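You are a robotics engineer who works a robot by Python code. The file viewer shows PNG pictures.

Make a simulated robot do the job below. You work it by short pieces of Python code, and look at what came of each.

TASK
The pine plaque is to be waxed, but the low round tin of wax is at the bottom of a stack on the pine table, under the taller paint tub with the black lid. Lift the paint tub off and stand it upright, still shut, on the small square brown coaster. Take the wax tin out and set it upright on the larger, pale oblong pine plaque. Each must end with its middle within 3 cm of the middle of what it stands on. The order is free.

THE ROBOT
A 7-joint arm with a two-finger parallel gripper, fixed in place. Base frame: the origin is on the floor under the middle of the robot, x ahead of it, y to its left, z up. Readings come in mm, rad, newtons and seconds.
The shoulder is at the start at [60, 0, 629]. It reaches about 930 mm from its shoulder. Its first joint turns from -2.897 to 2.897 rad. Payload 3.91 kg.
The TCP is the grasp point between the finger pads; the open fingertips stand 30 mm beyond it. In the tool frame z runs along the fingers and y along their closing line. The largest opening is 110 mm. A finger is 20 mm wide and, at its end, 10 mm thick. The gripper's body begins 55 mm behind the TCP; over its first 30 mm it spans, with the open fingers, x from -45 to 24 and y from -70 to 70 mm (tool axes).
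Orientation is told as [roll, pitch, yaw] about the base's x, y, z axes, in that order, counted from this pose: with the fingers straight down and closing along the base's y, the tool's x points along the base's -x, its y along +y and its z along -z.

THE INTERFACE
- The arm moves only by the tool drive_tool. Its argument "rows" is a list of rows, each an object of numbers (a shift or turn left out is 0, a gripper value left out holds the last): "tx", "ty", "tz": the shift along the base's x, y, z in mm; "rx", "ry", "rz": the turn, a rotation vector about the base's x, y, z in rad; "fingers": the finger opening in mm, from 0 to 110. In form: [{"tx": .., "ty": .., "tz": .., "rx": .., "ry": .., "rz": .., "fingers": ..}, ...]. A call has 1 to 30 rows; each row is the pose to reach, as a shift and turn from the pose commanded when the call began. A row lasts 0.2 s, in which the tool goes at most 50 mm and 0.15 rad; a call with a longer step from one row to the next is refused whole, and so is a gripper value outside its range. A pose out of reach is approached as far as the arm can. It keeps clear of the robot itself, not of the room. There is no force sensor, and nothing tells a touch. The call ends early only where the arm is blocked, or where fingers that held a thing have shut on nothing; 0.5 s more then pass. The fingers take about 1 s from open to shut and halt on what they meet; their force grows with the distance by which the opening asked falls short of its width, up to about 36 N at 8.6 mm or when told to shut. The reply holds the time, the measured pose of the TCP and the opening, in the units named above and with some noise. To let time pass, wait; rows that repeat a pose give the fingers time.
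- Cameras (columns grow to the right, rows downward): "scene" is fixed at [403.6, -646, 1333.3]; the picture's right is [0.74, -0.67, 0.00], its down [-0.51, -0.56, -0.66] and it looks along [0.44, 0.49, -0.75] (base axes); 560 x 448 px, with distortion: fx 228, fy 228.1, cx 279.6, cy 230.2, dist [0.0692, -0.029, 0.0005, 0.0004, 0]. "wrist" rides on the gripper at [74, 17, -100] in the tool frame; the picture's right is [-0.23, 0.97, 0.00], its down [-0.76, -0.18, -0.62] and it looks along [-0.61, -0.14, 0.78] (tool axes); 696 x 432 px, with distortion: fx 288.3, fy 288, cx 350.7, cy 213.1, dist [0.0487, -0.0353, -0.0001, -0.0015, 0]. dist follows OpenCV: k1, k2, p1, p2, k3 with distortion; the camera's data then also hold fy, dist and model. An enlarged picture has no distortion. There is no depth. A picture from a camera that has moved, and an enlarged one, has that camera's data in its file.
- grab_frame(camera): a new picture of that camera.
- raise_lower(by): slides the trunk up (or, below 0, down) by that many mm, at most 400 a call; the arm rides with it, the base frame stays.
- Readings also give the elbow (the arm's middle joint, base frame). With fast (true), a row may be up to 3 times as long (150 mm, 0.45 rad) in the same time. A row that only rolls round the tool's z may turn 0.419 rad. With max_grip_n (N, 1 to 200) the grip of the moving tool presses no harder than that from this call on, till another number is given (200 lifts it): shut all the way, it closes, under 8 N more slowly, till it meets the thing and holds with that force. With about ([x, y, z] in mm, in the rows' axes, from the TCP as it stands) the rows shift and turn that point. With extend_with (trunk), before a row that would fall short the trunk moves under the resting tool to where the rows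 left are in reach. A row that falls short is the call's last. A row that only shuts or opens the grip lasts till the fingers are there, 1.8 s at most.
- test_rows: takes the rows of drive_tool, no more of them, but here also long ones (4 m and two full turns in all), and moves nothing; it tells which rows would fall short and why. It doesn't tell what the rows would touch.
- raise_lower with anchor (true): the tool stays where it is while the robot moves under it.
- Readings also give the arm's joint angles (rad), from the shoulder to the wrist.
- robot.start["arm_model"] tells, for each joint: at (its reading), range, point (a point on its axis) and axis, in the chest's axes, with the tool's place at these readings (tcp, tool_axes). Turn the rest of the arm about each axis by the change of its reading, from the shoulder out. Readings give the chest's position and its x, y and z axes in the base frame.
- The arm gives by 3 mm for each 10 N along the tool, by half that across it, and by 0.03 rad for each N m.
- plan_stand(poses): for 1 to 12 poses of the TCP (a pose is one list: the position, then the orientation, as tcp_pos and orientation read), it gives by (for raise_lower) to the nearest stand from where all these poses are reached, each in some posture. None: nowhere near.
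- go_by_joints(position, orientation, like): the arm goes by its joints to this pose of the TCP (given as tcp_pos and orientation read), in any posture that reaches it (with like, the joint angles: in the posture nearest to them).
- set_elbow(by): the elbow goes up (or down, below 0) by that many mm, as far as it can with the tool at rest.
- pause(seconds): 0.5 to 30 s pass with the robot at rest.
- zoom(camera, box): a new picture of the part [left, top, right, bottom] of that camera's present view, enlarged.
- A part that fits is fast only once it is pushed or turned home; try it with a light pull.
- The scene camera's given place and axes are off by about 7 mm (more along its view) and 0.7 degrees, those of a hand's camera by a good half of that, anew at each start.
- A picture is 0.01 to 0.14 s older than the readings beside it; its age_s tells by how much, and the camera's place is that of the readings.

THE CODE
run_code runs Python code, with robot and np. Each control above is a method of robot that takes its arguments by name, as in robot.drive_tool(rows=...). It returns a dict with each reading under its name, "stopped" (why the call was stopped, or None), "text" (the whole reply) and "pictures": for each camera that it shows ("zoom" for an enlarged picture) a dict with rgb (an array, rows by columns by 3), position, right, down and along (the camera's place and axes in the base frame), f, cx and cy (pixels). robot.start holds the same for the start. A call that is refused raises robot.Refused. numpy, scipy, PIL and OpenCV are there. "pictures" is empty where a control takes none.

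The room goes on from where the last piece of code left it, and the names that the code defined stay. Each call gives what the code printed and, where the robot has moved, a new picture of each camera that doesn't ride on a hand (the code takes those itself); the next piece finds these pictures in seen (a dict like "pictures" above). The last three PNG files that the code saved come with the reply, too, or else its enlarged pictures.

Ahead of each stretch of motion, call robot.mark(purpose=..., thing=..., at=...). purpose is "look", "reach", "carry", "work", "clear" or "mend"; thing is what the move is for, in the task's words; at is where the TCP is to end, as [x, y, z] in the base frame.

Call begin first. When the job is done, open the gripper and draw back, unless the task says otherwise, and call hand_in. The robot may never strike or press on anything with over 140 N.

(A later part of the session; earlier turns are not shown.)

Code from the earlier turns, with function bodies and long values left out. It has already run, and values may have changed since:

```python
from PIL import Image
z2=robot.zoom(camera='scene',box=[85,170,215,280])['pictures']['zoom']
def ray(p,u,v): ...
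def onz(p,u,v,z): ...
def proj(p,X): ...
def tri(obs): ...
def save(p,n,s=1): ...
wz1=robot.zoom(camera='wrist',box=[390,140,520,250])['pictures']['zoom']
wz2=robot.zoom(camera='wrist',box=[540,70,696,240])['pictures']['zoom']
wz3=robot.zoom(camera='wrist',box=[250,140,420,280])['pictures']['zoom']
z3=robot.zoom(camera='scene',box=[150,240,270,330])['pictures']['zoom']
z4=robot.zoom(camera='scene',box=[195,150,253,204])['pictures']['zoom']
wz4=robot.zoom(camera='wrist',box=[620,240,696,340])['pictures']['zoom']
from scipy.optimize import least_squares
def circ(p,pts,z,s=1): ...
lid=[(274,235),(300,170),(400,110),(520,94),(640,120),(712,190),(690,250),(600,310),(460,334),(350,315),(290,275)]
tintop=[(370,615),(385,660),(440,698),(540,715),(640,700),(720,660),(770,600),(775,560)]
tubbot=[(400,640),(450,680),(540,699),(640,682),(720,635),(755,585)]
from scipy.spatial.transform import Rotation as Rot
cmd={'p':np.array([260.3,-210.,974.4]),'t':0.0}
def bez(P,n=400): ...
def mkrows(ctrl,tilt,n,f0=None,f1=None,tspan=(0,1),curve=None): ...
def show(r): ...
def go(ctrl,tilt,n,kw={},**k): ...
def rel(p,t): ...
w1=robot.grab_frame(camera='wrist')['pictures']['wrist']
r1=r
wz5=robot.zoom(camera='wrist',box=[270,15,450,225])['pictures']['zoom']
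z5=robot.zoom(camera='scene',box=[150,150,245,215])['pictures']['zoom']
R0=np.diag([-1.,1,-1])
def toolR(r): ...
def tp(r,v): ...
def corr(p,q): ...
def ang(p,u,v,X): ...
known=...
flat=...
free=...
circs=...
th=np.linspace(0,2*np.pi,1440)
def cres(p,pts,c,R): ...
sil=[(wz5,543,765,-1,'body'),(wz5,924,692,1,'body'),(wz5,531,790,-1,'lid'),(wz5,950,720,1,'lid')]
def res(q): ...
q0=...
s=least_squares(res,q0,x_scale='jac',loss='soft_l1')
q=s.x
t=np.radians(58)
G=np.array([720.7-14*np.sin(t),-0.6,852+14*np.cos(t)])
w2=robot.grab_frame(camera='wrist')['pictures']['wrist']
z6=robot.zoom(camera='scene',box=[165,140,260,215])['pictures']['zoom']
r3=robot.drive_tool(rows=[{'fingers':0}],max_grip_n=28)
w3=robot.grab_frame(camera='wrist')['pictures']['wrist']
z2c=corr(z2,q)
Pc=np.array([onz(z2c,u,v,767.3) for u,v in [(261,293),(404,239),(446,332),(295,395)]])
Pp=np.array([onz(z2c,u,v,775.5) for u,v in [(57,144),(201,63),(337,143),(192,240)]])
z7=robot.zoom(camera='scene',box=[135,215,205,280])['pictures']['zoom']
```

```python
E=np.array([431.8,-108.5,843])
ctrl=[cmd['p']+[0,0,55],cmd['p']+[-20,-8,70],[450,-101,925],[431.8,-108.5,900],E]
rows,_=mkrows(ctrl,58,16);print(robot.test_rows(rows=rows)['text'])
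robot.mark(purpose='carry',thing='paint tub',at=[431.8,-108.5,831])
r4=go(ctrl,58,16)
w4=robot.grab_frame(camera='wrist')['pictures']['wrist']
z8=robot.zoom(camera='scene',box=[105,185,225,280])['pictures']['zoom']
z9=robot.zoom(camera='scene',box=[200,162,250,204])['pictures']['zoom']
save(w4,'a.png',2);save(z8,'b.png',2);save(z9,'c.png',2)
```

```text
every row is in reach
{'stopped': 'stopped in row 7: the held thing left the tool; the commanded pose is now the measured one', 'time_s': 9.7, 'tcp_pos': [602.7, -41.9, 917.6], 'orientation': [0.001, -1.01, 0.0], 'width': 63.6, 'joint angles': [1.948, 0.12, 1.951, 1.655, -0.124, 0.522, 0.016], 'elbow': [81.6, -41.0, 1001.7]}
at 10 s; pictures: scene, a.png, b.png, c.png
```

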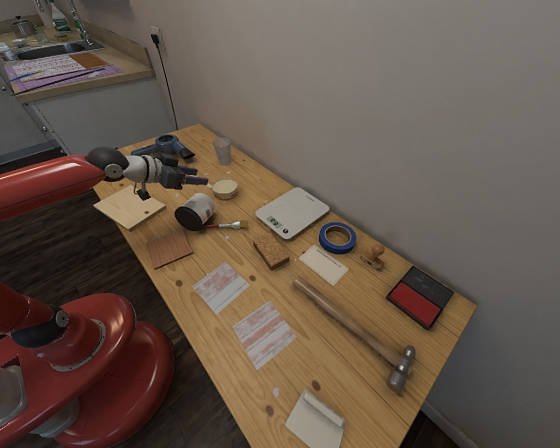

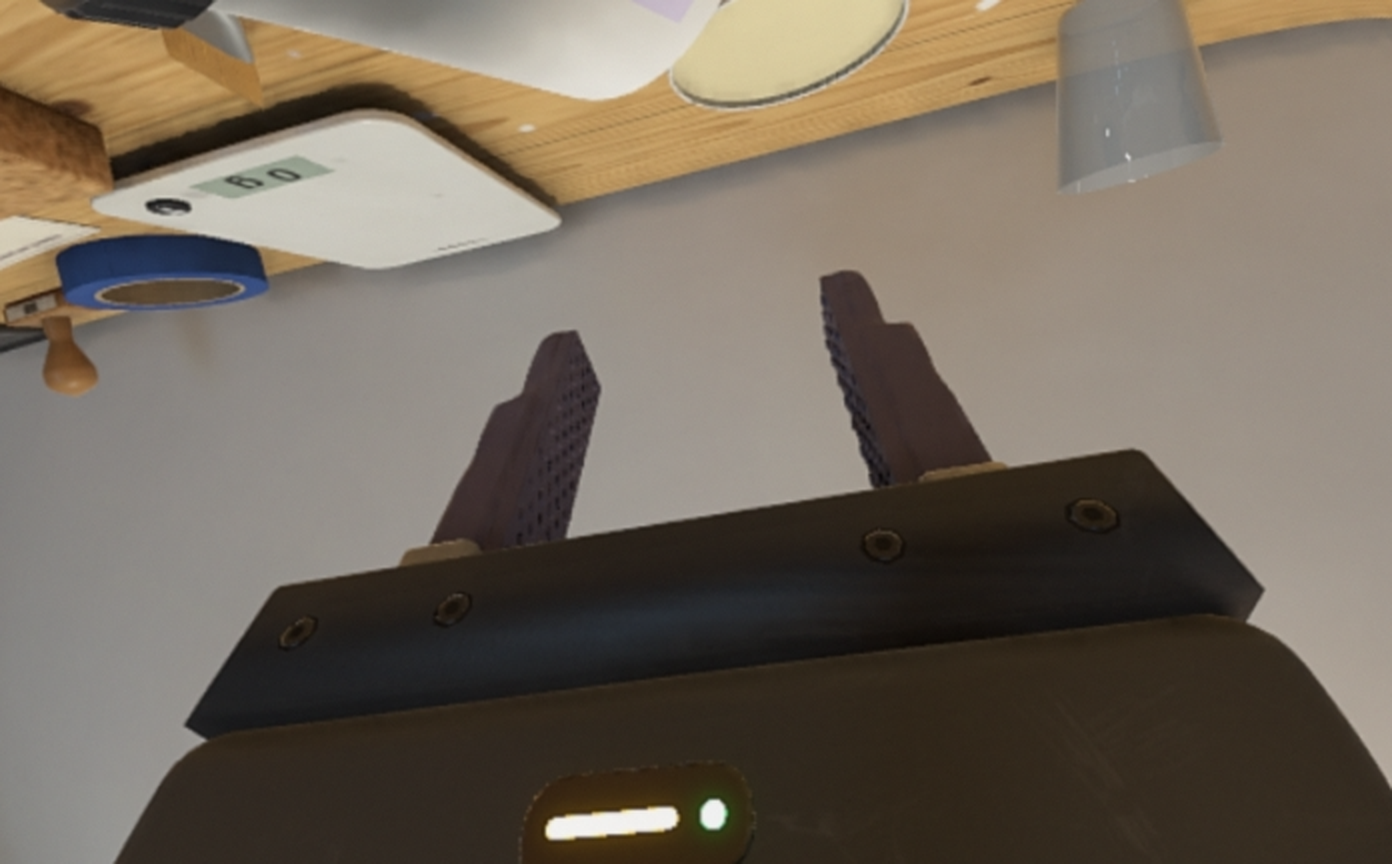

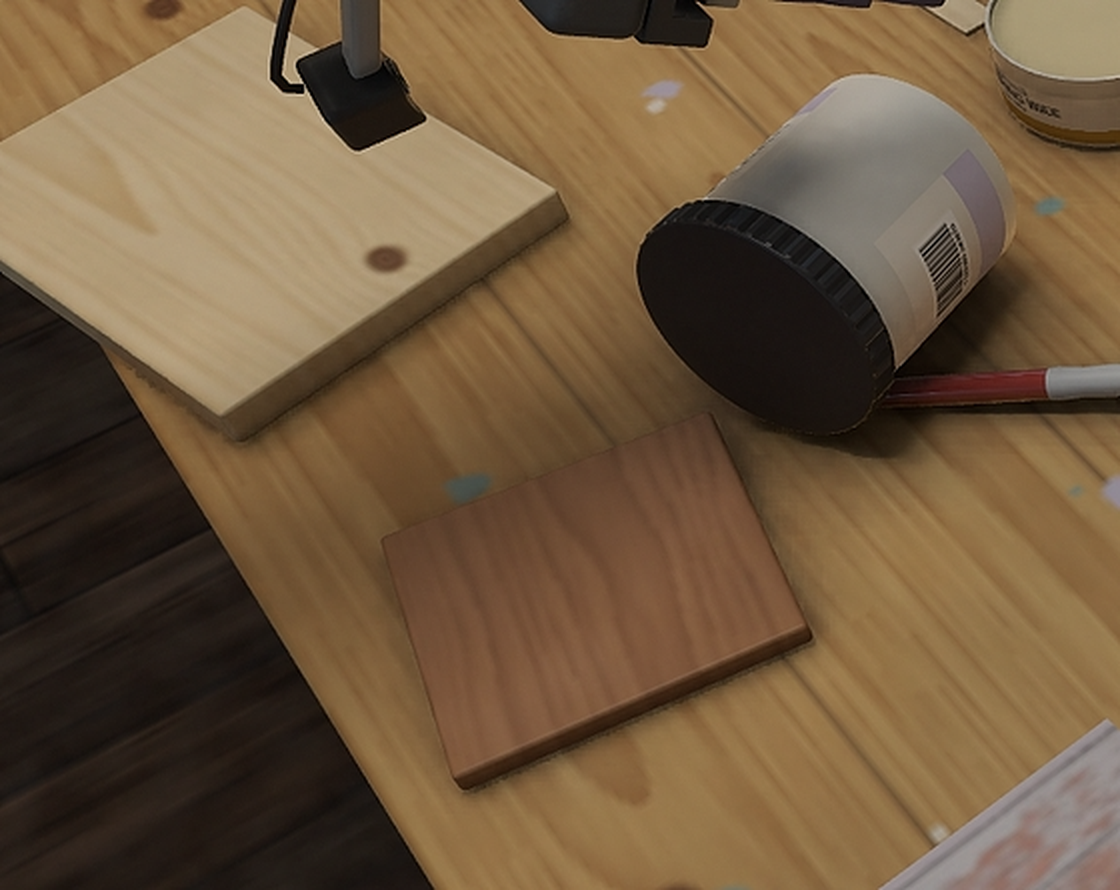

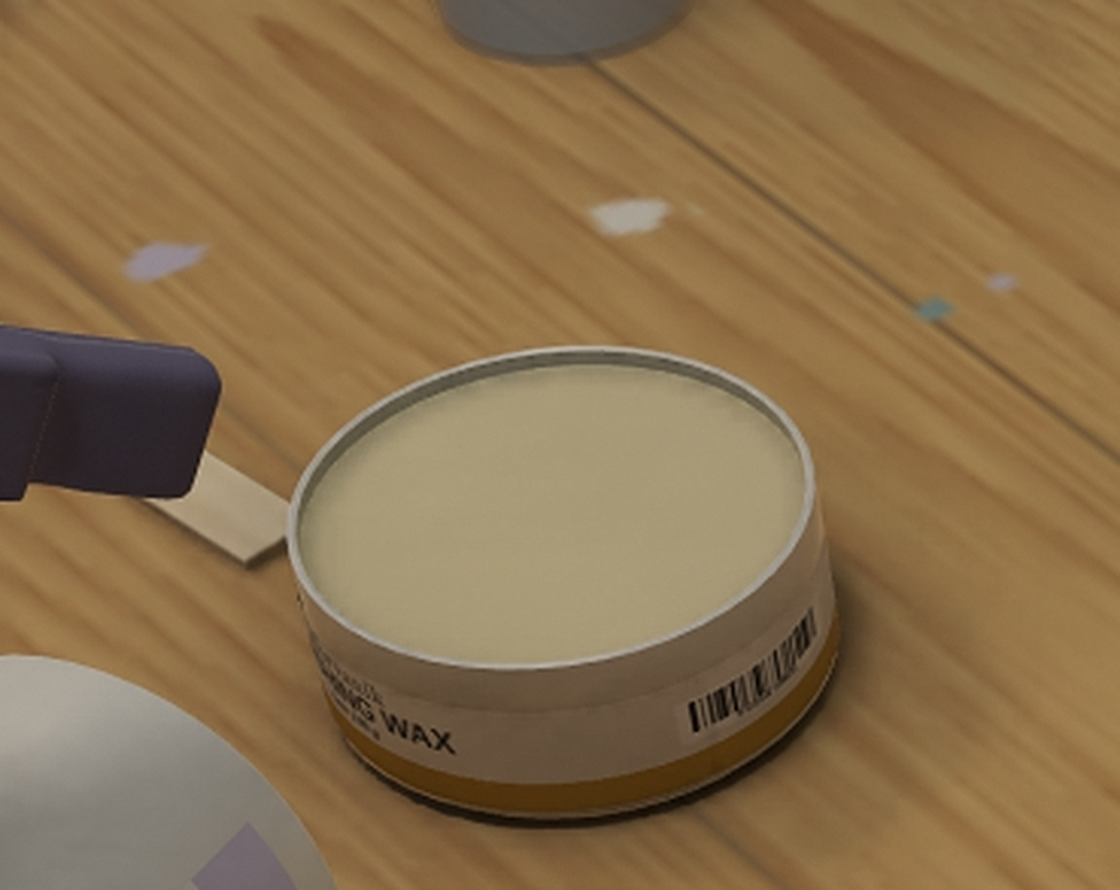

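```python
cmd['p']=np.array(r4['tcp_pos'],float)
def bearing(p,u,v):
    o,d=ray(corr(p,q),u/2,v/2);return o[:2],d[:2]/np.linalg.norm(d[:2])
Ls=[bearing(wz5,543,765),bearing(wz5,924,692),bearing(w2,558,530),bearing(w2,905,478),bearing(w2,494,258),bearing(w2,862,187)]
def f(x): return [abs(d[0]*(x[1]-o[1])-d[1]*(x[0]-o[0]))-x[2] for o,d in Ls]
s2=least_squares(f,[720,0,41]);print(s2.x,s2.fun)
z10=robot.zoom(camera='scene',box=[165,180,260,245])['pictures']['zoom']
z11=robot.zoom(camera='scene',box=[168,188,222,236])['pictures']['zoom']
save(z10,'a.png',2);save(z11,'b.png',2)
Image.fromarray(w3['rgb'][90:310,170:560]).resize((1560,880),Image.LANCZOS).save('c.png')
```

```text
[720.855  -1.319  41.863] [ 0.113 -0.204 -0.059 -0.385 -0.059  0.594]
at 11 s; pictures: a.png, b.png, c.png
```

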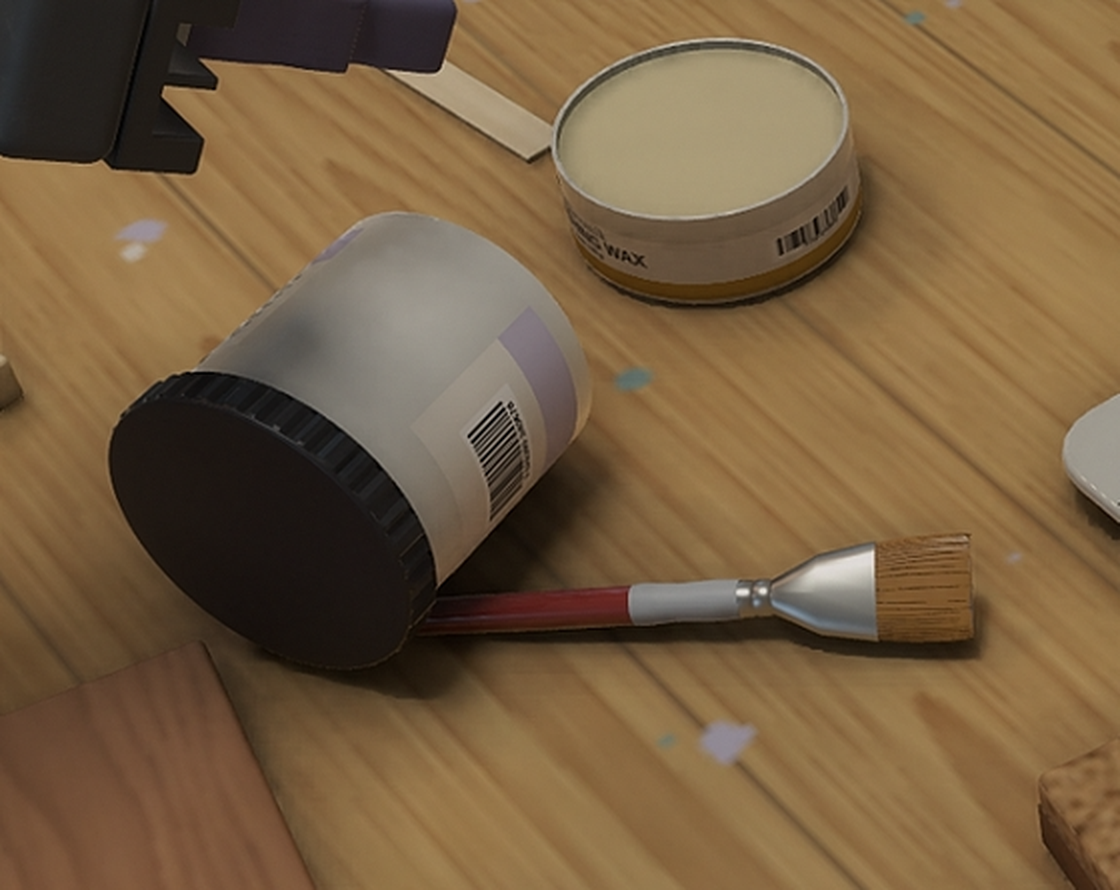

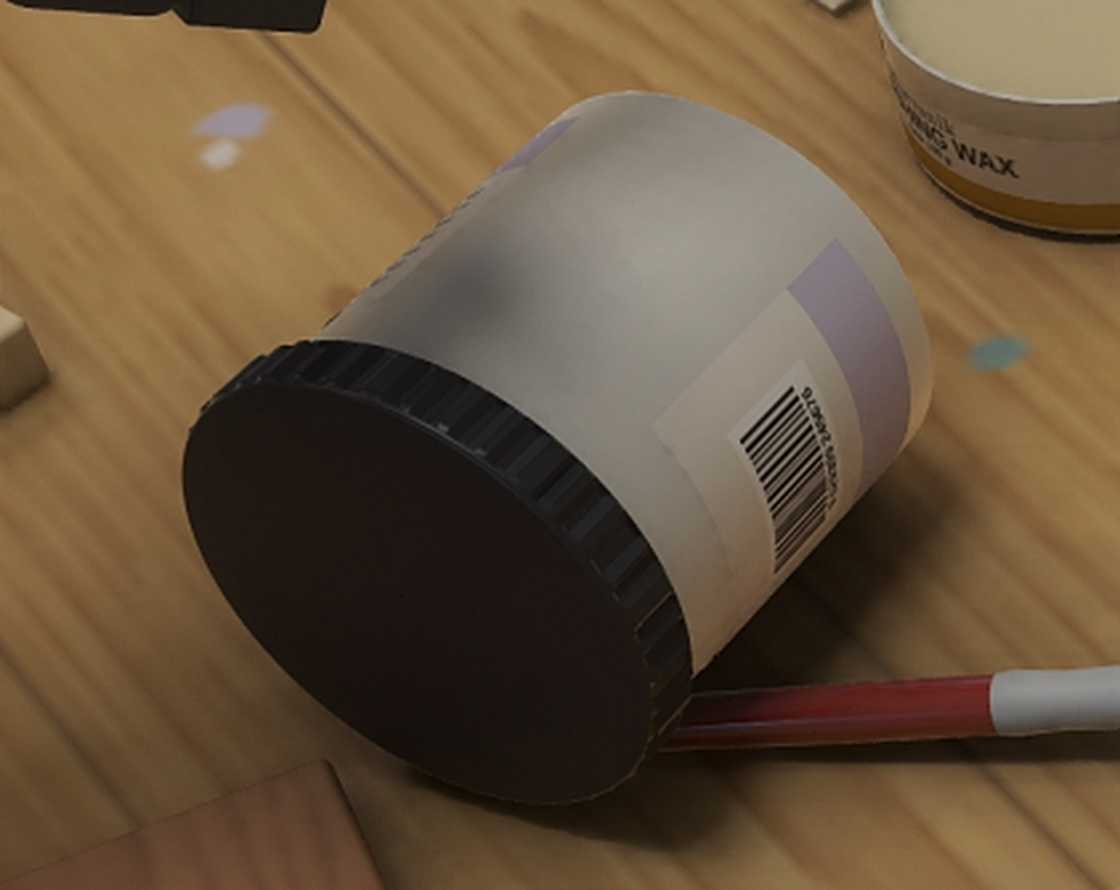

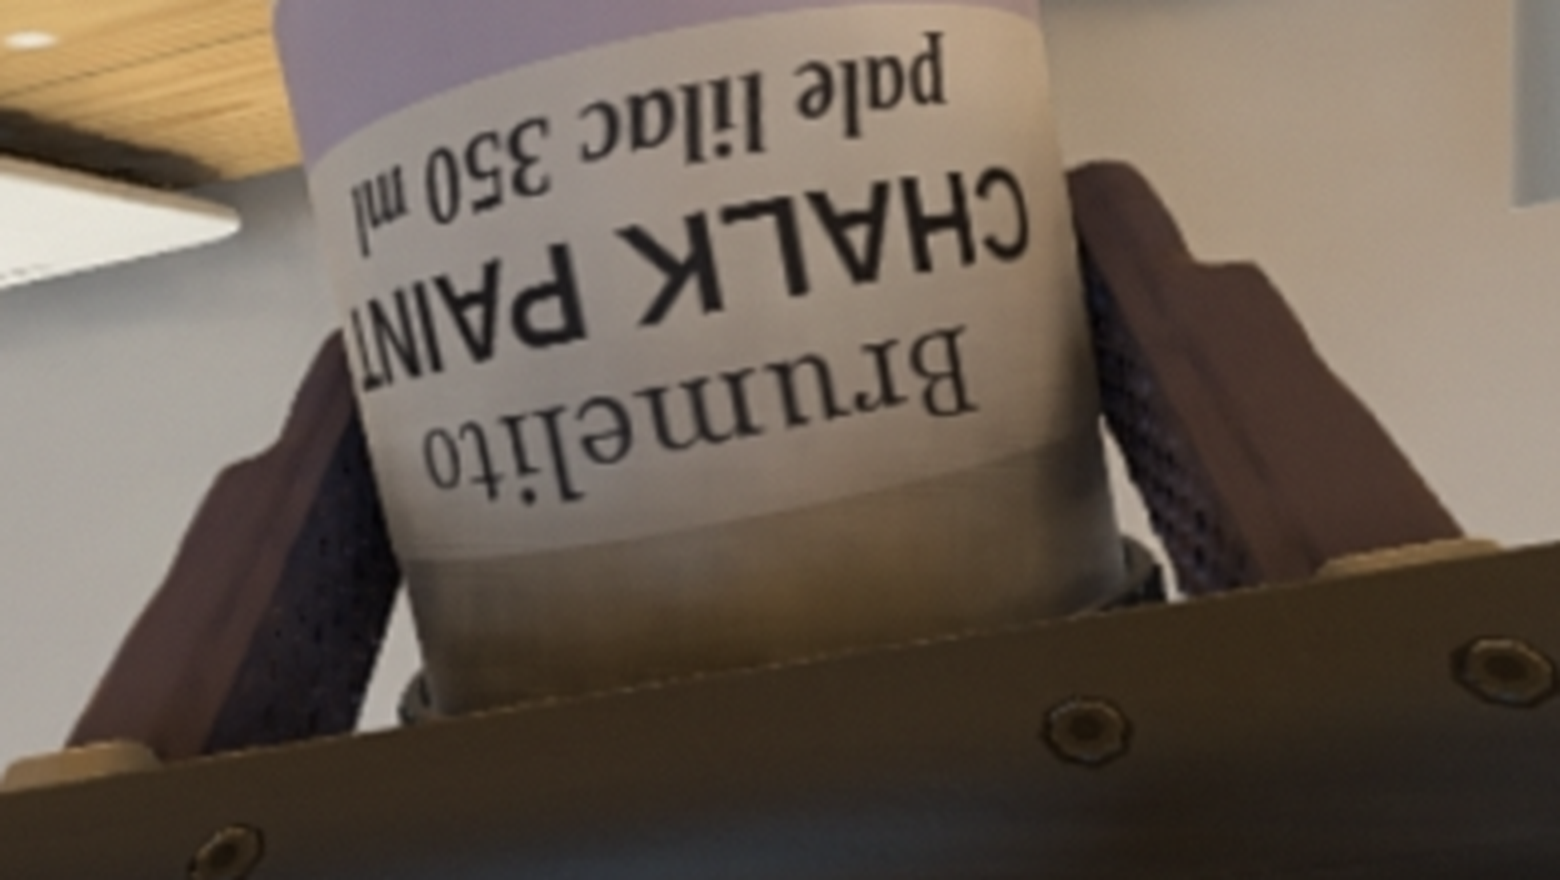

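```python
z9c=corr(z9,q)
rim=[(288,535),(320,455),(420,382),(580,346),(720,372),(800,440),(815,500),(770,580),(660,645),(500,668),(380,645),(310,595)]
print('tin now',circ(z9c,rim,796.7,2),'before',circ(corr(z4,q),tintop,796.7,2))
z11c=corr(z11,q)
lidface=[(183,480),(200,420),(290,383),(400,415),(500,470),(580,550),(635,630),(652,710),(630,775),(560,803),(450,780),(330,712),(240,620),(198,545)]
botrim=[(590,101),(640,91),(720,112),(800,162),(870,230),(920,310),(933,375),(920,425)]
side=[(325,328),(450,210),(560,120),(700,672),(800,565),(890,465)]
def axis(a,e): return np.array([np.cos(a)*np.cos(e),np.sin(a)*np.cos(e),np.sin(e)])
def planec(p,pts,c,n,R):
    out=[]
    for u,v in pts:
        o,d=ray(p,u/2,v/2);X=o+d*((c-o)@n)/(d@n);out.append(np.linalg.norm(X-c)-R)
    return out
def f(x):
    c=x[:3];n=axis(x[3],x[4]);H=x[5]
    out=planec(z11c,lidface,c,n,44.8)+planec(z11c,botrim,c-n*H,n,41.5)
    for u,v in side:
        o,d=ray(z11c,u/2,v/2);m=np.cross(d,n);m/=np.linalg.norm(m);out.append(abs((c-o)@m)-41.8)
    return out
s3=least_squares(f,[540,-60,806,np.radians(200),0,100]);print(s3.x[:3],np.degrees(s3.x[3:5]),s3.x[5],s3.fun.round(1))
n=axis(*s3.x[3:5]);print('centre',s3.x[:3]-n*50,'base',s3.x[:3]-n*100)
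z10c=corr(z10,q)
print('brush now',[onz(z10c,u/2,v/2,766).round(1) for u,v in [(440,615),(630,606),(755,597),(877,591),(972,587)]])
p0=corr(robot.start['pictures']['scene'],q)
print('brush before',[onz(corr(z5,q),u/2,v/2,766).round(1) for u,v in [(661,671),(900,833),(980,883)]],[onz(corr(w1,q),u/2,v/2,766).round(1) for u,v in [(653,10),(358,122),(280,150),(140,180),(210,200)]])
print('cork',[onz(p0,u,v,790).round(1) for u,v in [(253,241),(269,234),(289,256),(271,265)]])
print('table edge',[onz(p0,u,v,761).round(1) for u,v in [(78,162),(160,303),(243,446)]])
Image.fromarray(p0['rgb'][185:245,190:270]).resize((960,720),Image.LANCZOS).save('a.png')
w5=robot.grab_frame(camera='wrist');print(w5['text']);save(w5['pictures']['wrist'],'b.png',2)
```

```text
tin now (array([719.3,  -1.1,  45.7]), np.float64(0.6)) before (array([720.2,  -0.6,  45.6]), np.float64(0.5))
[526.433 -91.279 814.635] [207.486   5.047] 92.93590060558567 [-0.2 -0.2  0.1 -0.8  0.5 -0.1  0.5 -0.4 -0.2 -0.3 -0.6  0.4  0.4 -0.1
 -0.1  0.7  0.3 -0.6 -0.5  0.3  0.3  0.1  0.1  0.6 -0.6 -0.1  0.3  0.2]
centre [570.617 -68.292 810.236] base [614.802 -45.304 805.837]
brush now [array([561.4, -99.3, 766. ]), array([ 602.4, -132.1,  766. ]), array([ 630.3, -152.7,  766. ]), array([ 657. , -173.9,  766. ]), array([ 677.7, -190.7,  766. ])]
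brush before [array([636.1,   1.9, 766. ]), array([ 650.8, -106.6,  766. ]), array([ 656.3, -139. ,  766. ])] [array([637.7,   0.2, 766. ]), array([ 651.4, -110.5,  766. ]), array([ 654.9, -145.2,  766. ]), array([ 648.2, -198.8,  766. ]), array([ 674.6, -197.4,  766. ])]
cork [array([ 636.3, -275.7,  790. ]), array([ 690.4, -287.3,  790. ]), array([ 678.8, -389. ,  790. ]), array([ 620.5, -377. ,  790. ])]
table edge [array([366.2, 589.7, 761. ]), array([ 348.6, -255.7,  761. ]), array([ 347.8, -613. ,  761. ])]
taken
at 11 s; pictures: a.png, b.png
```

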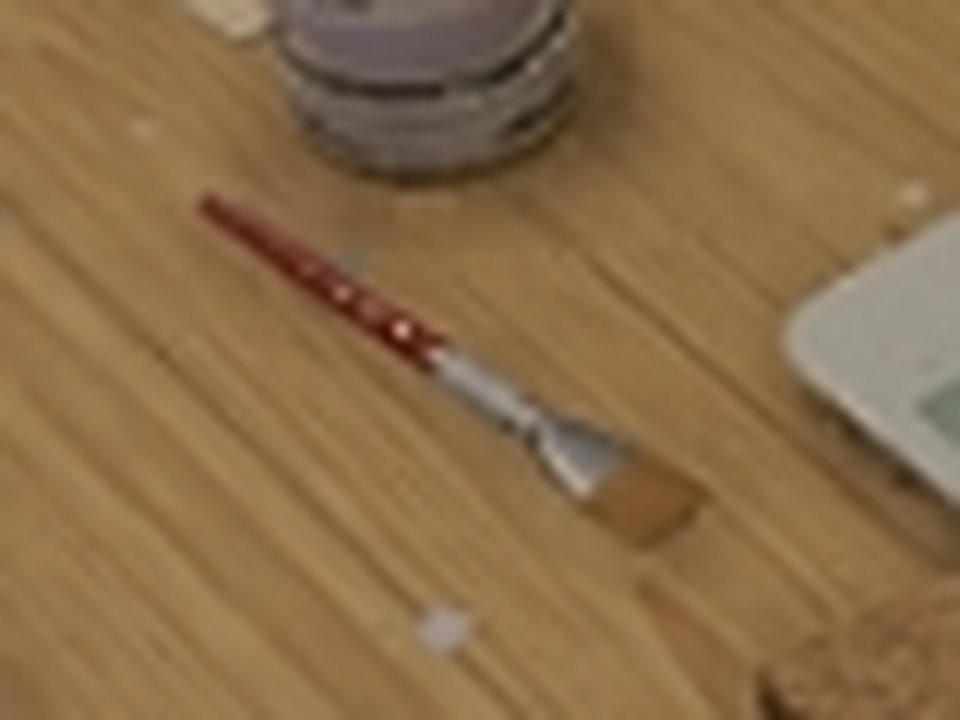

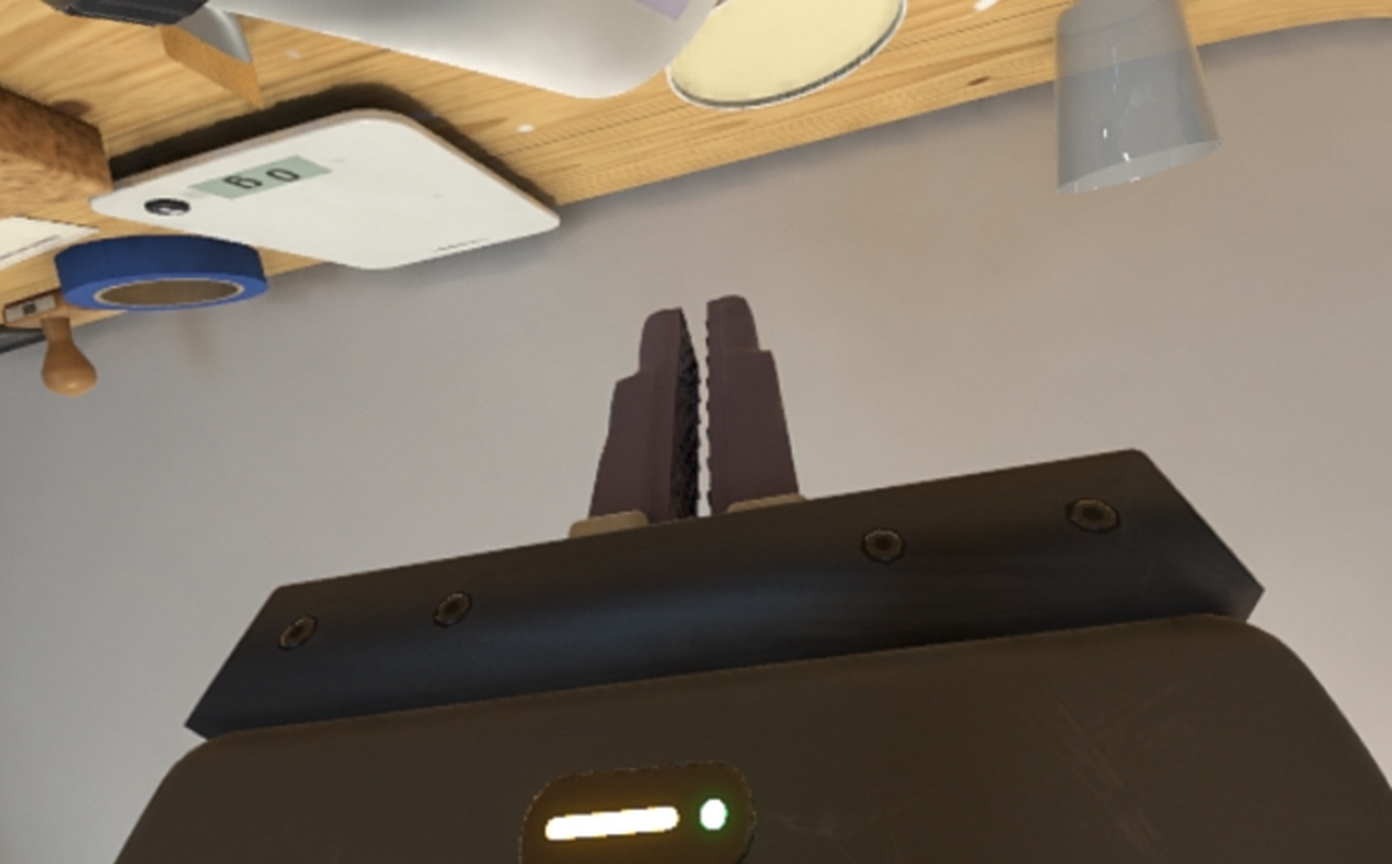

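```python
am=robot.start['arm_model'];chest=np.array(r4['chest position'])
print(chest,r4['trunk travel left (down, up)'])
def fk(j):
    Rm=np.eye(3);tv=np.zeros(3);pts=[]
    for i in range(7):
        a=np.array(am['axis'][i]);a=a/np.linalg.norm(a);pt=np.array(am['point'][i])
        pts.append(Rm@pt+tv+chest)
        Ri=Rot.from_rotvec(a*(j[i]-am['at'][i])).as_matrix()
        tv=tv+Rm@(pt-Ri@pt);Rm=Rm@Ri
    return Rm@np.array(am['tcp'])+tv+chest,Rm@np.array(am['tool_axes']).T,np.array(pts)
rng=np.array(am['range'])
def ik(p,Rw,j0):
    def f(j):
        a,b,_=fk(j);return np.r_[a-p,300*Rot.from_matrix(b@(Rw.as_matrix()@R0).T).as_rotvec(),2*(j-j0)]
    s=least_squares(f,np.clip(j0,rng[:,0]+1e-3,rng[:,1]-1e-3),bounds=(rng[:,0],rng[:,1]));return s.x,np.abs(s.fun[:6]).max()
def ori(tilt,yaw): return Rot.from_euler('yz',[-tilt,yaw],degrees=True)
from scipy.spatial.transform import Slerp
cmd['R']=Rot.from_euler('xyz',r4['orientation'])
def relrow(p,Rw):
    d=np.array(p)-cmd['p'];v=(Rw*cmd['R'].inv()).as_rotvec()
    return dict(tx=float(d[0]),ty=float(d[1]),tz=float(d[2]),rx=float(v[0]),ry=float(v[1]),rz=float(v[2]))
for head in [-90,-65,-45,-20]:
    way=[(cmd['p'],cmd['R']),(np.array([556,-73,905.]),ori(12,27.5)),(np.array([568,-67,810.]),ori(7,27.5)),(np.array([560,-70,860.]),ori(7,27.5)),(np.array([444,-109,850.]),ori(-78,head+180)),(np.array([444,-109,820.]),ori(-78,head+180))]
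    j=np.array(r4['joint angles']);print('heading',head)
    for (pa,Ra),(pb,Rb) in zip(way[:-1],way[1:]):
        sl=Slerp([0,1],Rot.concatenate([Ra,Rb]));em=0;j6=0
        for u in np.linspace(0.1,1,10):
            j,e=ik(pa+(pb-pa)*u,sl(u),j);em=max(em,e);j6=max(j6,abs(j[5]))
        print(j.round(2),round(em,1),round(j6,2),fk(j)[2][3].round(),fk(j)[2][5].round())
    print(robot.test_rows(rows=[relrow(*x) for x in way[1:]])['text'])
za=robot.zoom(camera='scene',box=[60,120,220,220])['pictures']['zoom'];save(za,'a.png',2)
```

```text
[  0.4   0.  629.9] [-184.0, 6.0]
heading -90
[ 0.88  0.49  1.25  1.01 -0.43  1.72 -0.31] 0.0 1.72 [ 206. -121.  955.] [ 518.  -93. 1106.]
[ 0.91  0.52  1.22  1.28 -0.46  1.54 -0.26] 0.0 1.7 [ 209. -134.  949.] [ 546.  -79. 1013.]
[ 0.87  0.51  1.23  1.12 -0.45  1.69 -0.29] 0.0 1.69 [ 212. -125.  951.] [ 538.  -82. 1063.]
[ 0.81  0.15  1.14  1.93 -1.36  1.83 -1.07] 0.0 1.98 [135. -29. 998.] [444.  92. 893.]
[ 0.78  0.21  1.13  1.98 -1.37  1.85 -0.97] 0.0 1.85 [150. -41. 993.] [444.  92. 863.]
every row is in reach
heading -65
[ 0.88  0.49  1.25  1.01 -0.43  1.72 -0.31] 0.0 1.72 [ 206. -121.  955.] [ 518.  -93. 1106.]
[ 0.91  0.52  1.22  1.28 -0.46  1.54 -0.26] 0.0 1.7 [ 209. -134.  949.] [ 546.  -79. 1013.]
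[ 0.87  0.51  1.23  1.12 -0.45  1.69 -0.29] 0.0 1.69 [ 212. -125.  951.] [ 538.  -82. 1063.]
[ 0.94 -0.32  0.97  2.17 -1.29  0.99 -1.23] 0.0 1.79 [ 27.  98. 992.] [359.  73. 893.]
[ 0.97 -0.28  1.04  2.23 -1.35  1.02 -1.11] 0.0 1.02 [ 38.  90. 995.] [359.  73. 863.]
every row is in reach
heading -45
[ 0.88  0.49  1.25  1.01 -0.43  1.72 -0.31] 0.0 1.72 [ 206. -121.  955.] [ 518.  -93. 1106.]
[ 0.91  0.52  1.22  1.28 -0.46  1.54 -0.26] 0.0 1.7 [ 209. -134.  949.] [ 546.  -79. 1013.]
[ 0.87  0.51  1.23  1.12 -0.45  1.69 -0.29] 0.0 1.69 [ 212. -125.  951.] [ 538.  -82. 1063.]
[ 1.02 -0.57  0.78  2.32 -1.37  0.34 -1.28] 0.0 1.71 [-11. 167. 960.] [302.  33. 893.]
[ 1.11 -0.6   0.87  2.39 -1.59  0.3  -1.  ] 0.0 0.33 [  2. 183. 954.] [302.  33. 863.]
every row is in reach
heading -20
[ 0.88  0.49  1.25  1.01 -0.43  1.72 -0.31] 0.0 1.72 [ 206. -121.  955.] [ 518.  -93. 1106.]
[ 0.91  0.52  1.22  1.28 -0.46  1.54 -0.26] 0.0 1.7 [ 209. -134.  949.] [ 546.  -79. 1013.]
[ 0.87  0.51  1.23  1.12 -0.45  1.69 -0.29] 0.0 1.69 [ 212. -125.  951.] [ 538.  -82. 1063.]
[ 1.94  0.87  2.42  2.41 -1.92  1.08 -1.58] 0.0 1.66 [ -14. -260.  892.] [256. -40. 893.]
[ 1.93  0.88  2.36  2.48 -2.    1.09 -1.49] 0.0 1.09 [  -9. -264.  890.] [256. -40. 863.]
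every row is in reach
at 11 s; pictures: scene, a.png
```

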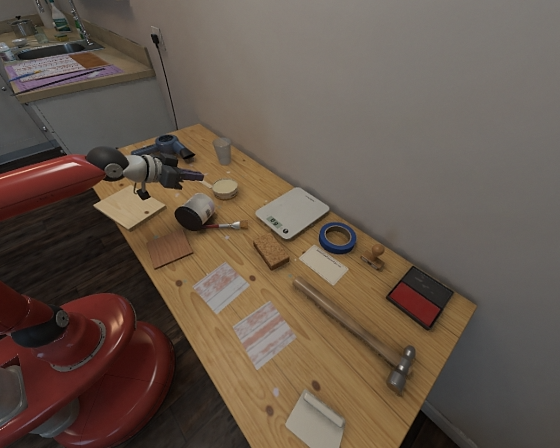

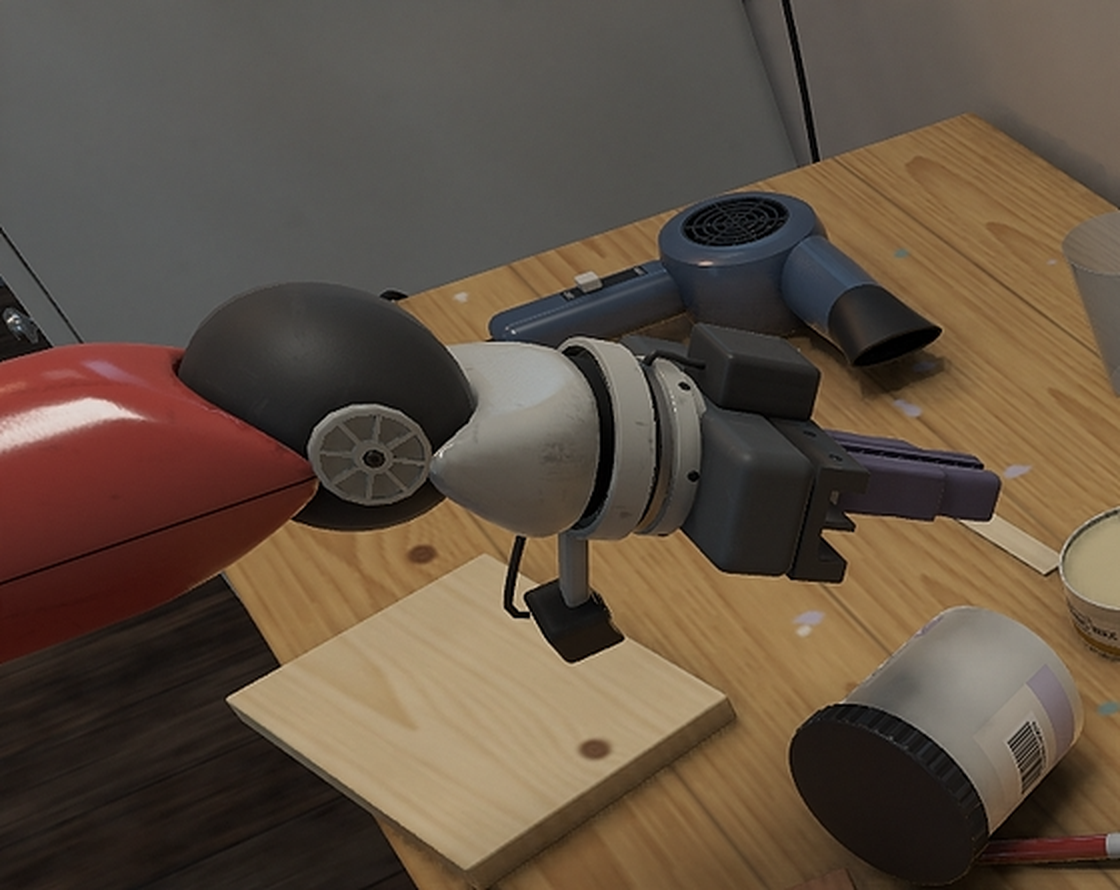

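```python
def mk(ctrl,Rend,n,f=None,f0=None,tspan=(0,1),Rfun=None,fspan=1.0):
    C=bez([cmd['p']]+list(ctrl))
    L=np.r_[0,np.cumsum(np.linalg.norm(np.diff(C,axis=0),axis=1))]
    sl=Slerp([0,1],Rot.concatenate([cmd['R'],Rend])) if Rfun is None else Rfun
    rows=[];poses=[]
    for i in range(1,n+1):
        u=i/n;s=0.5-0.5*np.cos(np.pi*u)
        X=np.array([np.interp(s*L[-1],L,C[:,k]) for k in range(3)])
        a=float(np.clip((u-tspan[0])/(tspan[1]-tspan[0]),0,1));a=0.5-0.5*np.cos(np.pi*a)
        Rw=sl(a);r=relrow(X,Rw)
        if f is not None: r['fingers']=float(f if f0 is None else f0+(f-f0)*min(1,u/fspan))
        rows.append(r);poses.append((X,Rw))
    return rows,poses
def run(rows,poses,**kw):
    r=robot.drive_tool(rows=rows,**kw)
    if r['stopped']:
        cmd['p']=np.array(r['tcp_pos'],float);cmd['R']=Rot.from_euler('xyz',r['orientation'])
    else:
        cmd['p'],cmd['R']=poses[-1][0].copy(),poses[-1][1]
    show(r);return r
robot.mark(purpose='mend',thing='paint tub',at=[568,-67,810])
r5=run(*mk([[580,-58,918],[556,-73,903]],ori(12,27.5),12,f=110,f0=11,fspan=0.7),max_grip_n=200)
w6=robot.grab_frame(camera='wrist')['pictures']['wrist']
z12=robot.zoom(camera='scene',box=[150,150,260,245])['pictures']['zoom']
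save(w6,'a.png',2);save(z12,'b.png',2)
```

```text
{'stopped': None, 'time_s': 14.3, 'tcp_pos': [556.4, -72.9, 904.6], 'orientation': [0.006, -0.21, 0.474], 'width': 109.9, 'joint angles': [0.874, 0.468, 1.204, 1.014, -0.386, 1.714, -0.332], 'elbow': [200.2, -116.5, 957.0]}
at 14 s; pictures: scene, a.png, b.png
```

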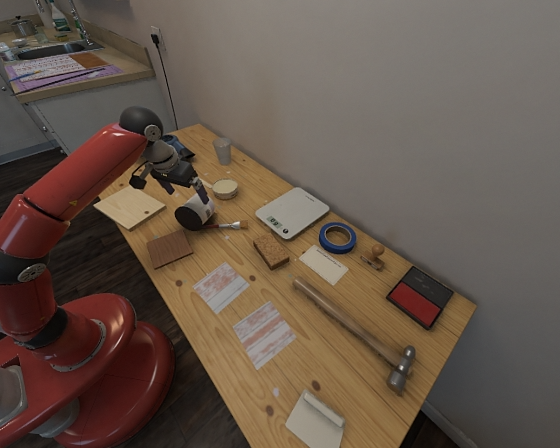

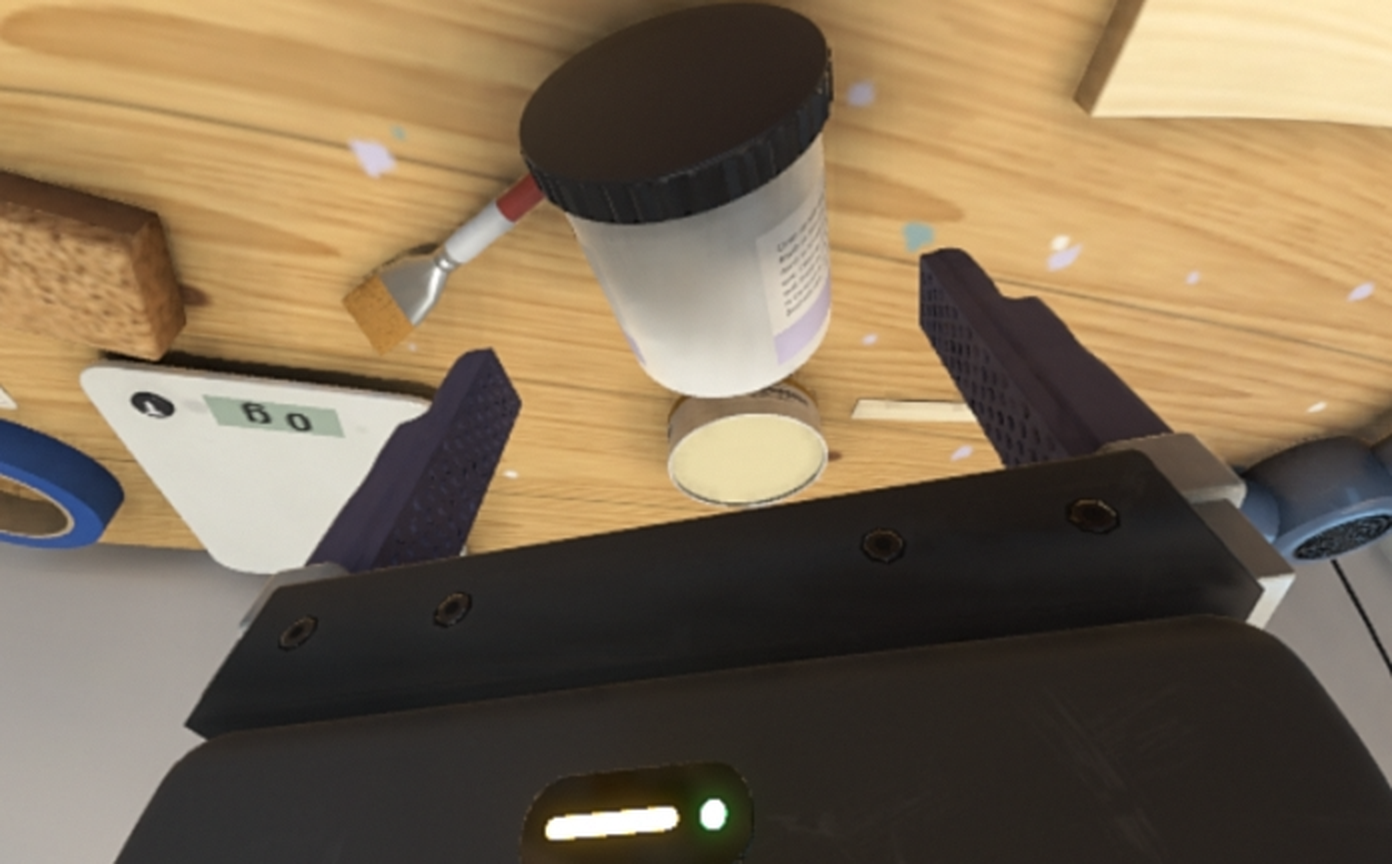

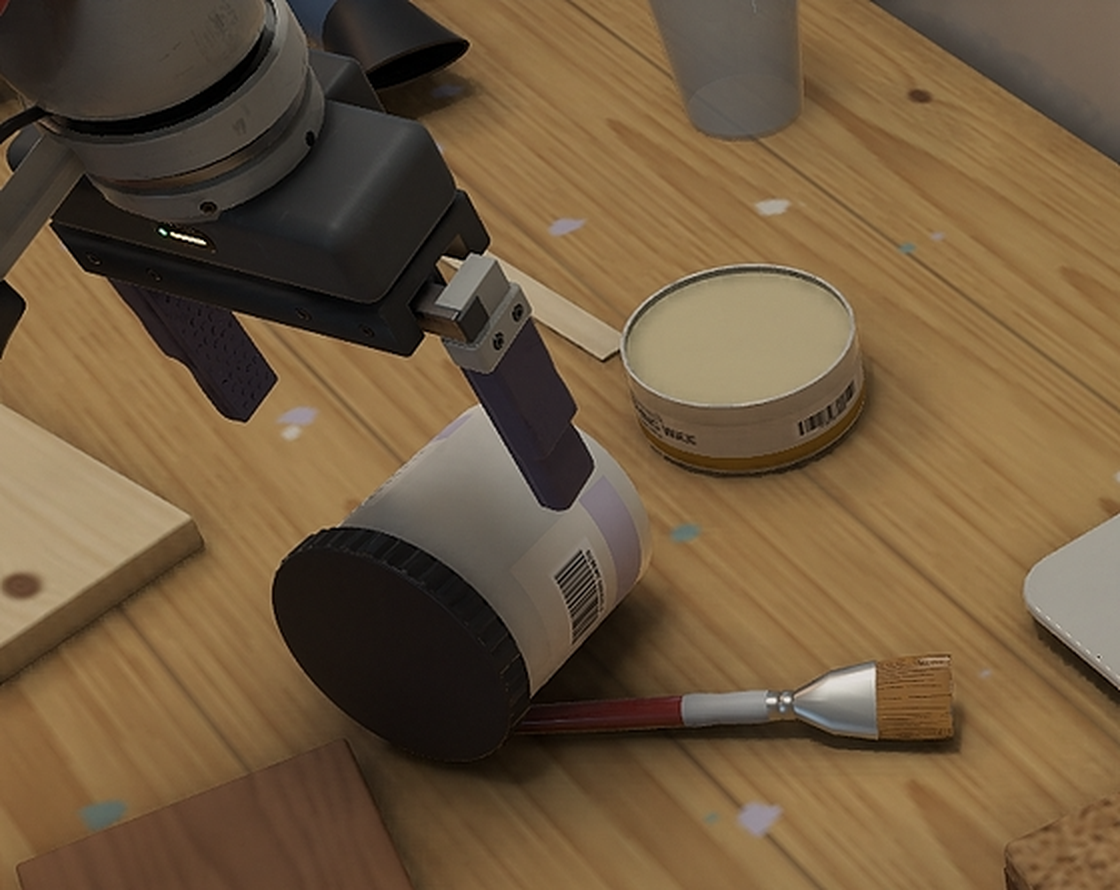

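```python
w6c=corr(w6,q);z12c=corr(z12,q)
for a,b in [((757,818),(372,157)),((296,416),(1065,256)),((291,433),(1060,242)),((566,226),(961,452))]:
    print(tri([(z12c,a[0]/2,a[1]/2),(w6c,b[0]/2,b[1]/2)]))
lf2=[(520,130),(540,83),(600,38),(680,9),(750,3),(805,18),(828,55),(800,105),(740,148),(670,175),(600,184),(545,170)]
br2=[(660,383),(700,397),(750,393),(795,370),(822,338)]
sd2=[(570,220),(605,290),(638,358),(823,140),(827,220),(831,300)]
def f(x):
    c=x[:3];n=axis(x[3],x[4]);H=x[5]
    out=[]
    for p,a,b,sd in [(z11c,lidface,botrim,side),(w6c,lf2,br2,sd2)]:
        out+=planec(p,a,c,n,x[6])+planec(p,b,c-n*H,n,x[7]-0.3)
        for u,v in sd:
            o,d=ray(p,u/2,v/2);m=np.cross(d,n);m/=np.linalg.norm(m);out.append(abs((c-o)@m)-x[7])
    return out
s3=least_squares(f,[526,-91,812,np.radians(207),0,96,44.8,41.8]);print(s3.x[:3],np.degrees(s3.x[3:5]),s3.x[5:],s3.fun.round(1))
n=axis(*s3.x[3:5]);print('centre',s3.x[:3]-n*47)
```

```text
(array([ 596.386, -185.984,  759.53 ]), [0.1, 0.1])
(array([576.644, 118.273, 760.081]), [0.5, 0.5])
(array([570.542, 110.405, 759.782]), [0.3, 0.3])
(array([728.336, 163.354, 757.645]), [0.2, 0.2])
[527.391 -86.197 809.557] [207.732   5.244] [94.496 44.695 42.069] [ 0.2  0.4  0.9 -0.   1.2  0.5  1.1  0.1  0.1 -0.2 -0.8 -0.1  0.1 -0.
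  0.2  0.9  0.4 -0.6 -0.5  0.3  0.4  0.2  0.4  0.9 -0.4 -0.1  0.3  0.3
 -0.8  0.7  0.9  0.1 -0.7 -0.5  0.3 -0.3 -0.7 -0.8 -0.6 -1.  -0.1 -0.
  0.1 -0.2 -0.5 -0.9 -0.8 -0.3  0.3  0.1 -0.2]
centre [568.818 -64.418 805.262]
at 14 s; pictures: none, as the robot has not moved
```

```python
G2=np.array([568.5,-65,807.3])
r6=run(*mk([[564,-66,885],[566,-65.5,850],G2],ori(6,27.7),9,f=110,tspan=(0,0.7)))
w7=robot.grab_frame(camera='wrist')['pictures']['wrist']
if not r6['stopped']:
    r7=robot.drive_tool(rows=[{'fingers':0}]);show(r7)
w8=robot.grab_frame(camera='wrist')['pictures']['wrist']
z13=robot.zoom(camera='scene',box=[150,160,260,245])['pictures']['zoom']
save(w7,'a.png',1.5);save(w8,'b.png',1.5);save(z13,'c.png',2)
```

```text
{'stopped': None, 'time_s': 16.6, 'tcp_pos': [568.3, -62.6, 806.6], 'orientation': [0.005, -0.104, 0.481], 'width': 109.9, 'joint angles': [0.885, 0.504, 1.18, 1.272, -0.435, 1.552, -0.278], 'elbow': [210.0, -128.0, 953.0]}
{'stopped': None, 'time_s': 17.7, 'tcp_pos': [567.5, -63.8, 806.7], 'orientation': [0.004, -0.105, 0.481], 'width': 81.7, 'joint angles': [0.887, 0.503, 1.178, 1.274, -0.433, 1.55, -0.276], 'elbow': [206.8, -131.1, 949.5]}
at 18 s; pictures: scene, a.png, b.png, c.png
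```

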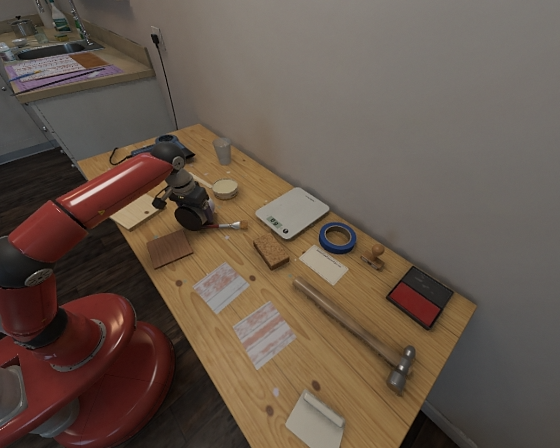

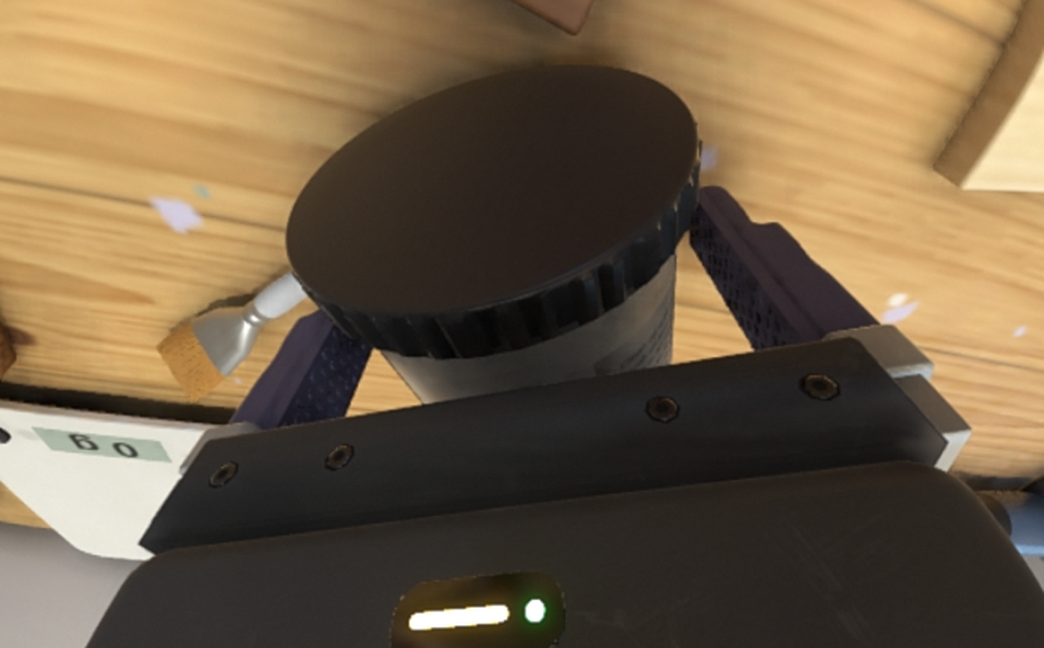

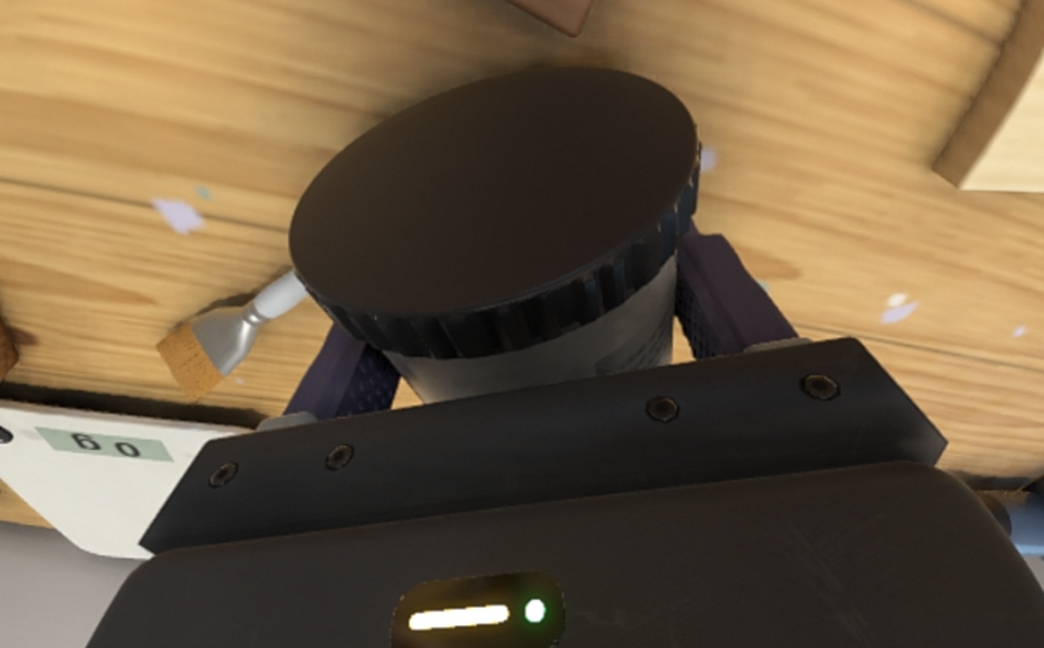

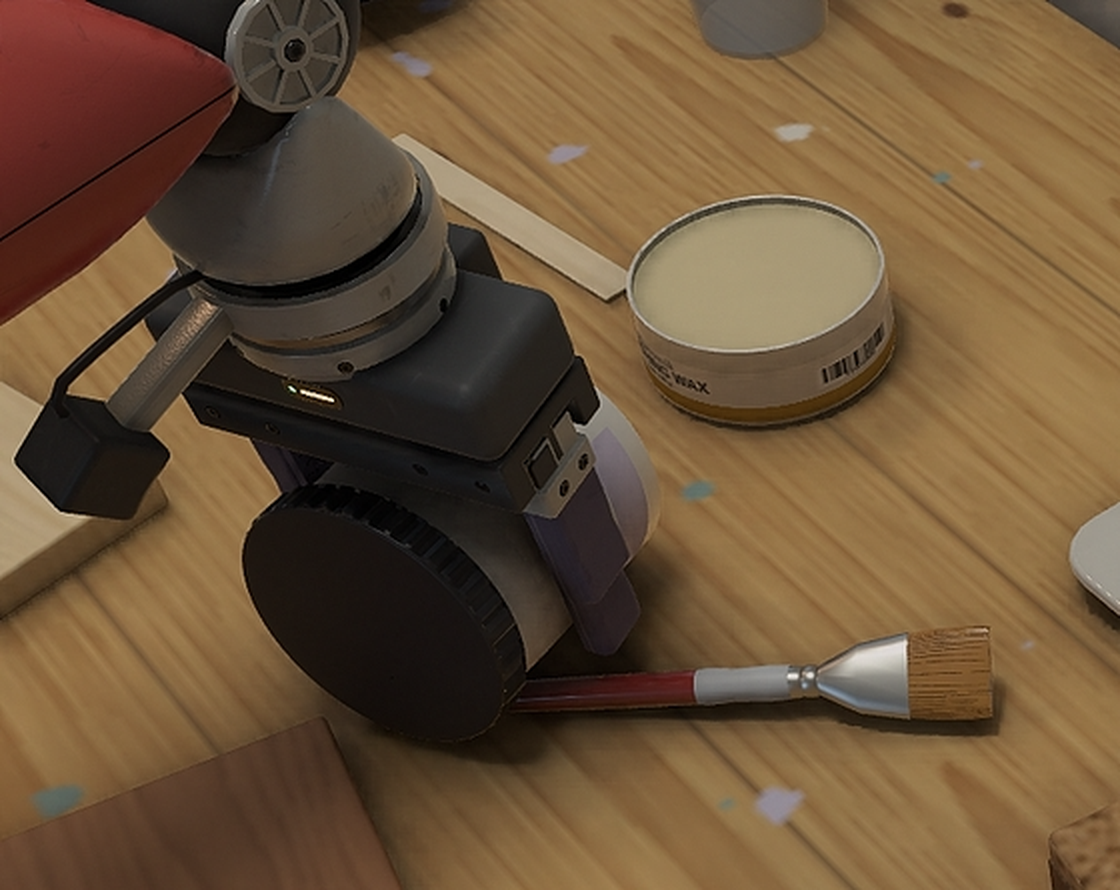

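```python
robot.mark(purpose='mend',thing='paint tub',at=[444,-109,818])
r8=run(*mk([cmd['p']+[0,0,22]],cmd['R'],5,f=0))
w9=robot.grab_frame(camera='wrist')['pictures']['wrist']
z14=robot.zoom(camera='scene',box=[150,160,260,245])['pictures']['zoom']
save(w9,'a.png',2);save(z14,'b.png',2)
Image.fromarray((w8['rgb']//2+w9['rgb']//2)).resize((1392,864)).save('c.png')
```

```text
{'stopped': None, 'time_s': 19.9, 'tcp_pos': [568.6, -63.6, 828.2], 'orientation': [0.003, -0.101, 0.482], 'width': 81.7, 'joint angles': [0.85, 0.503, 1.168, 1.194, -0.433, 1.62, -0.284], 'elbow': [216.4, -122.0, 949.3]}
at 20 s; pictures: scene, a.png, b.png, c.png
```

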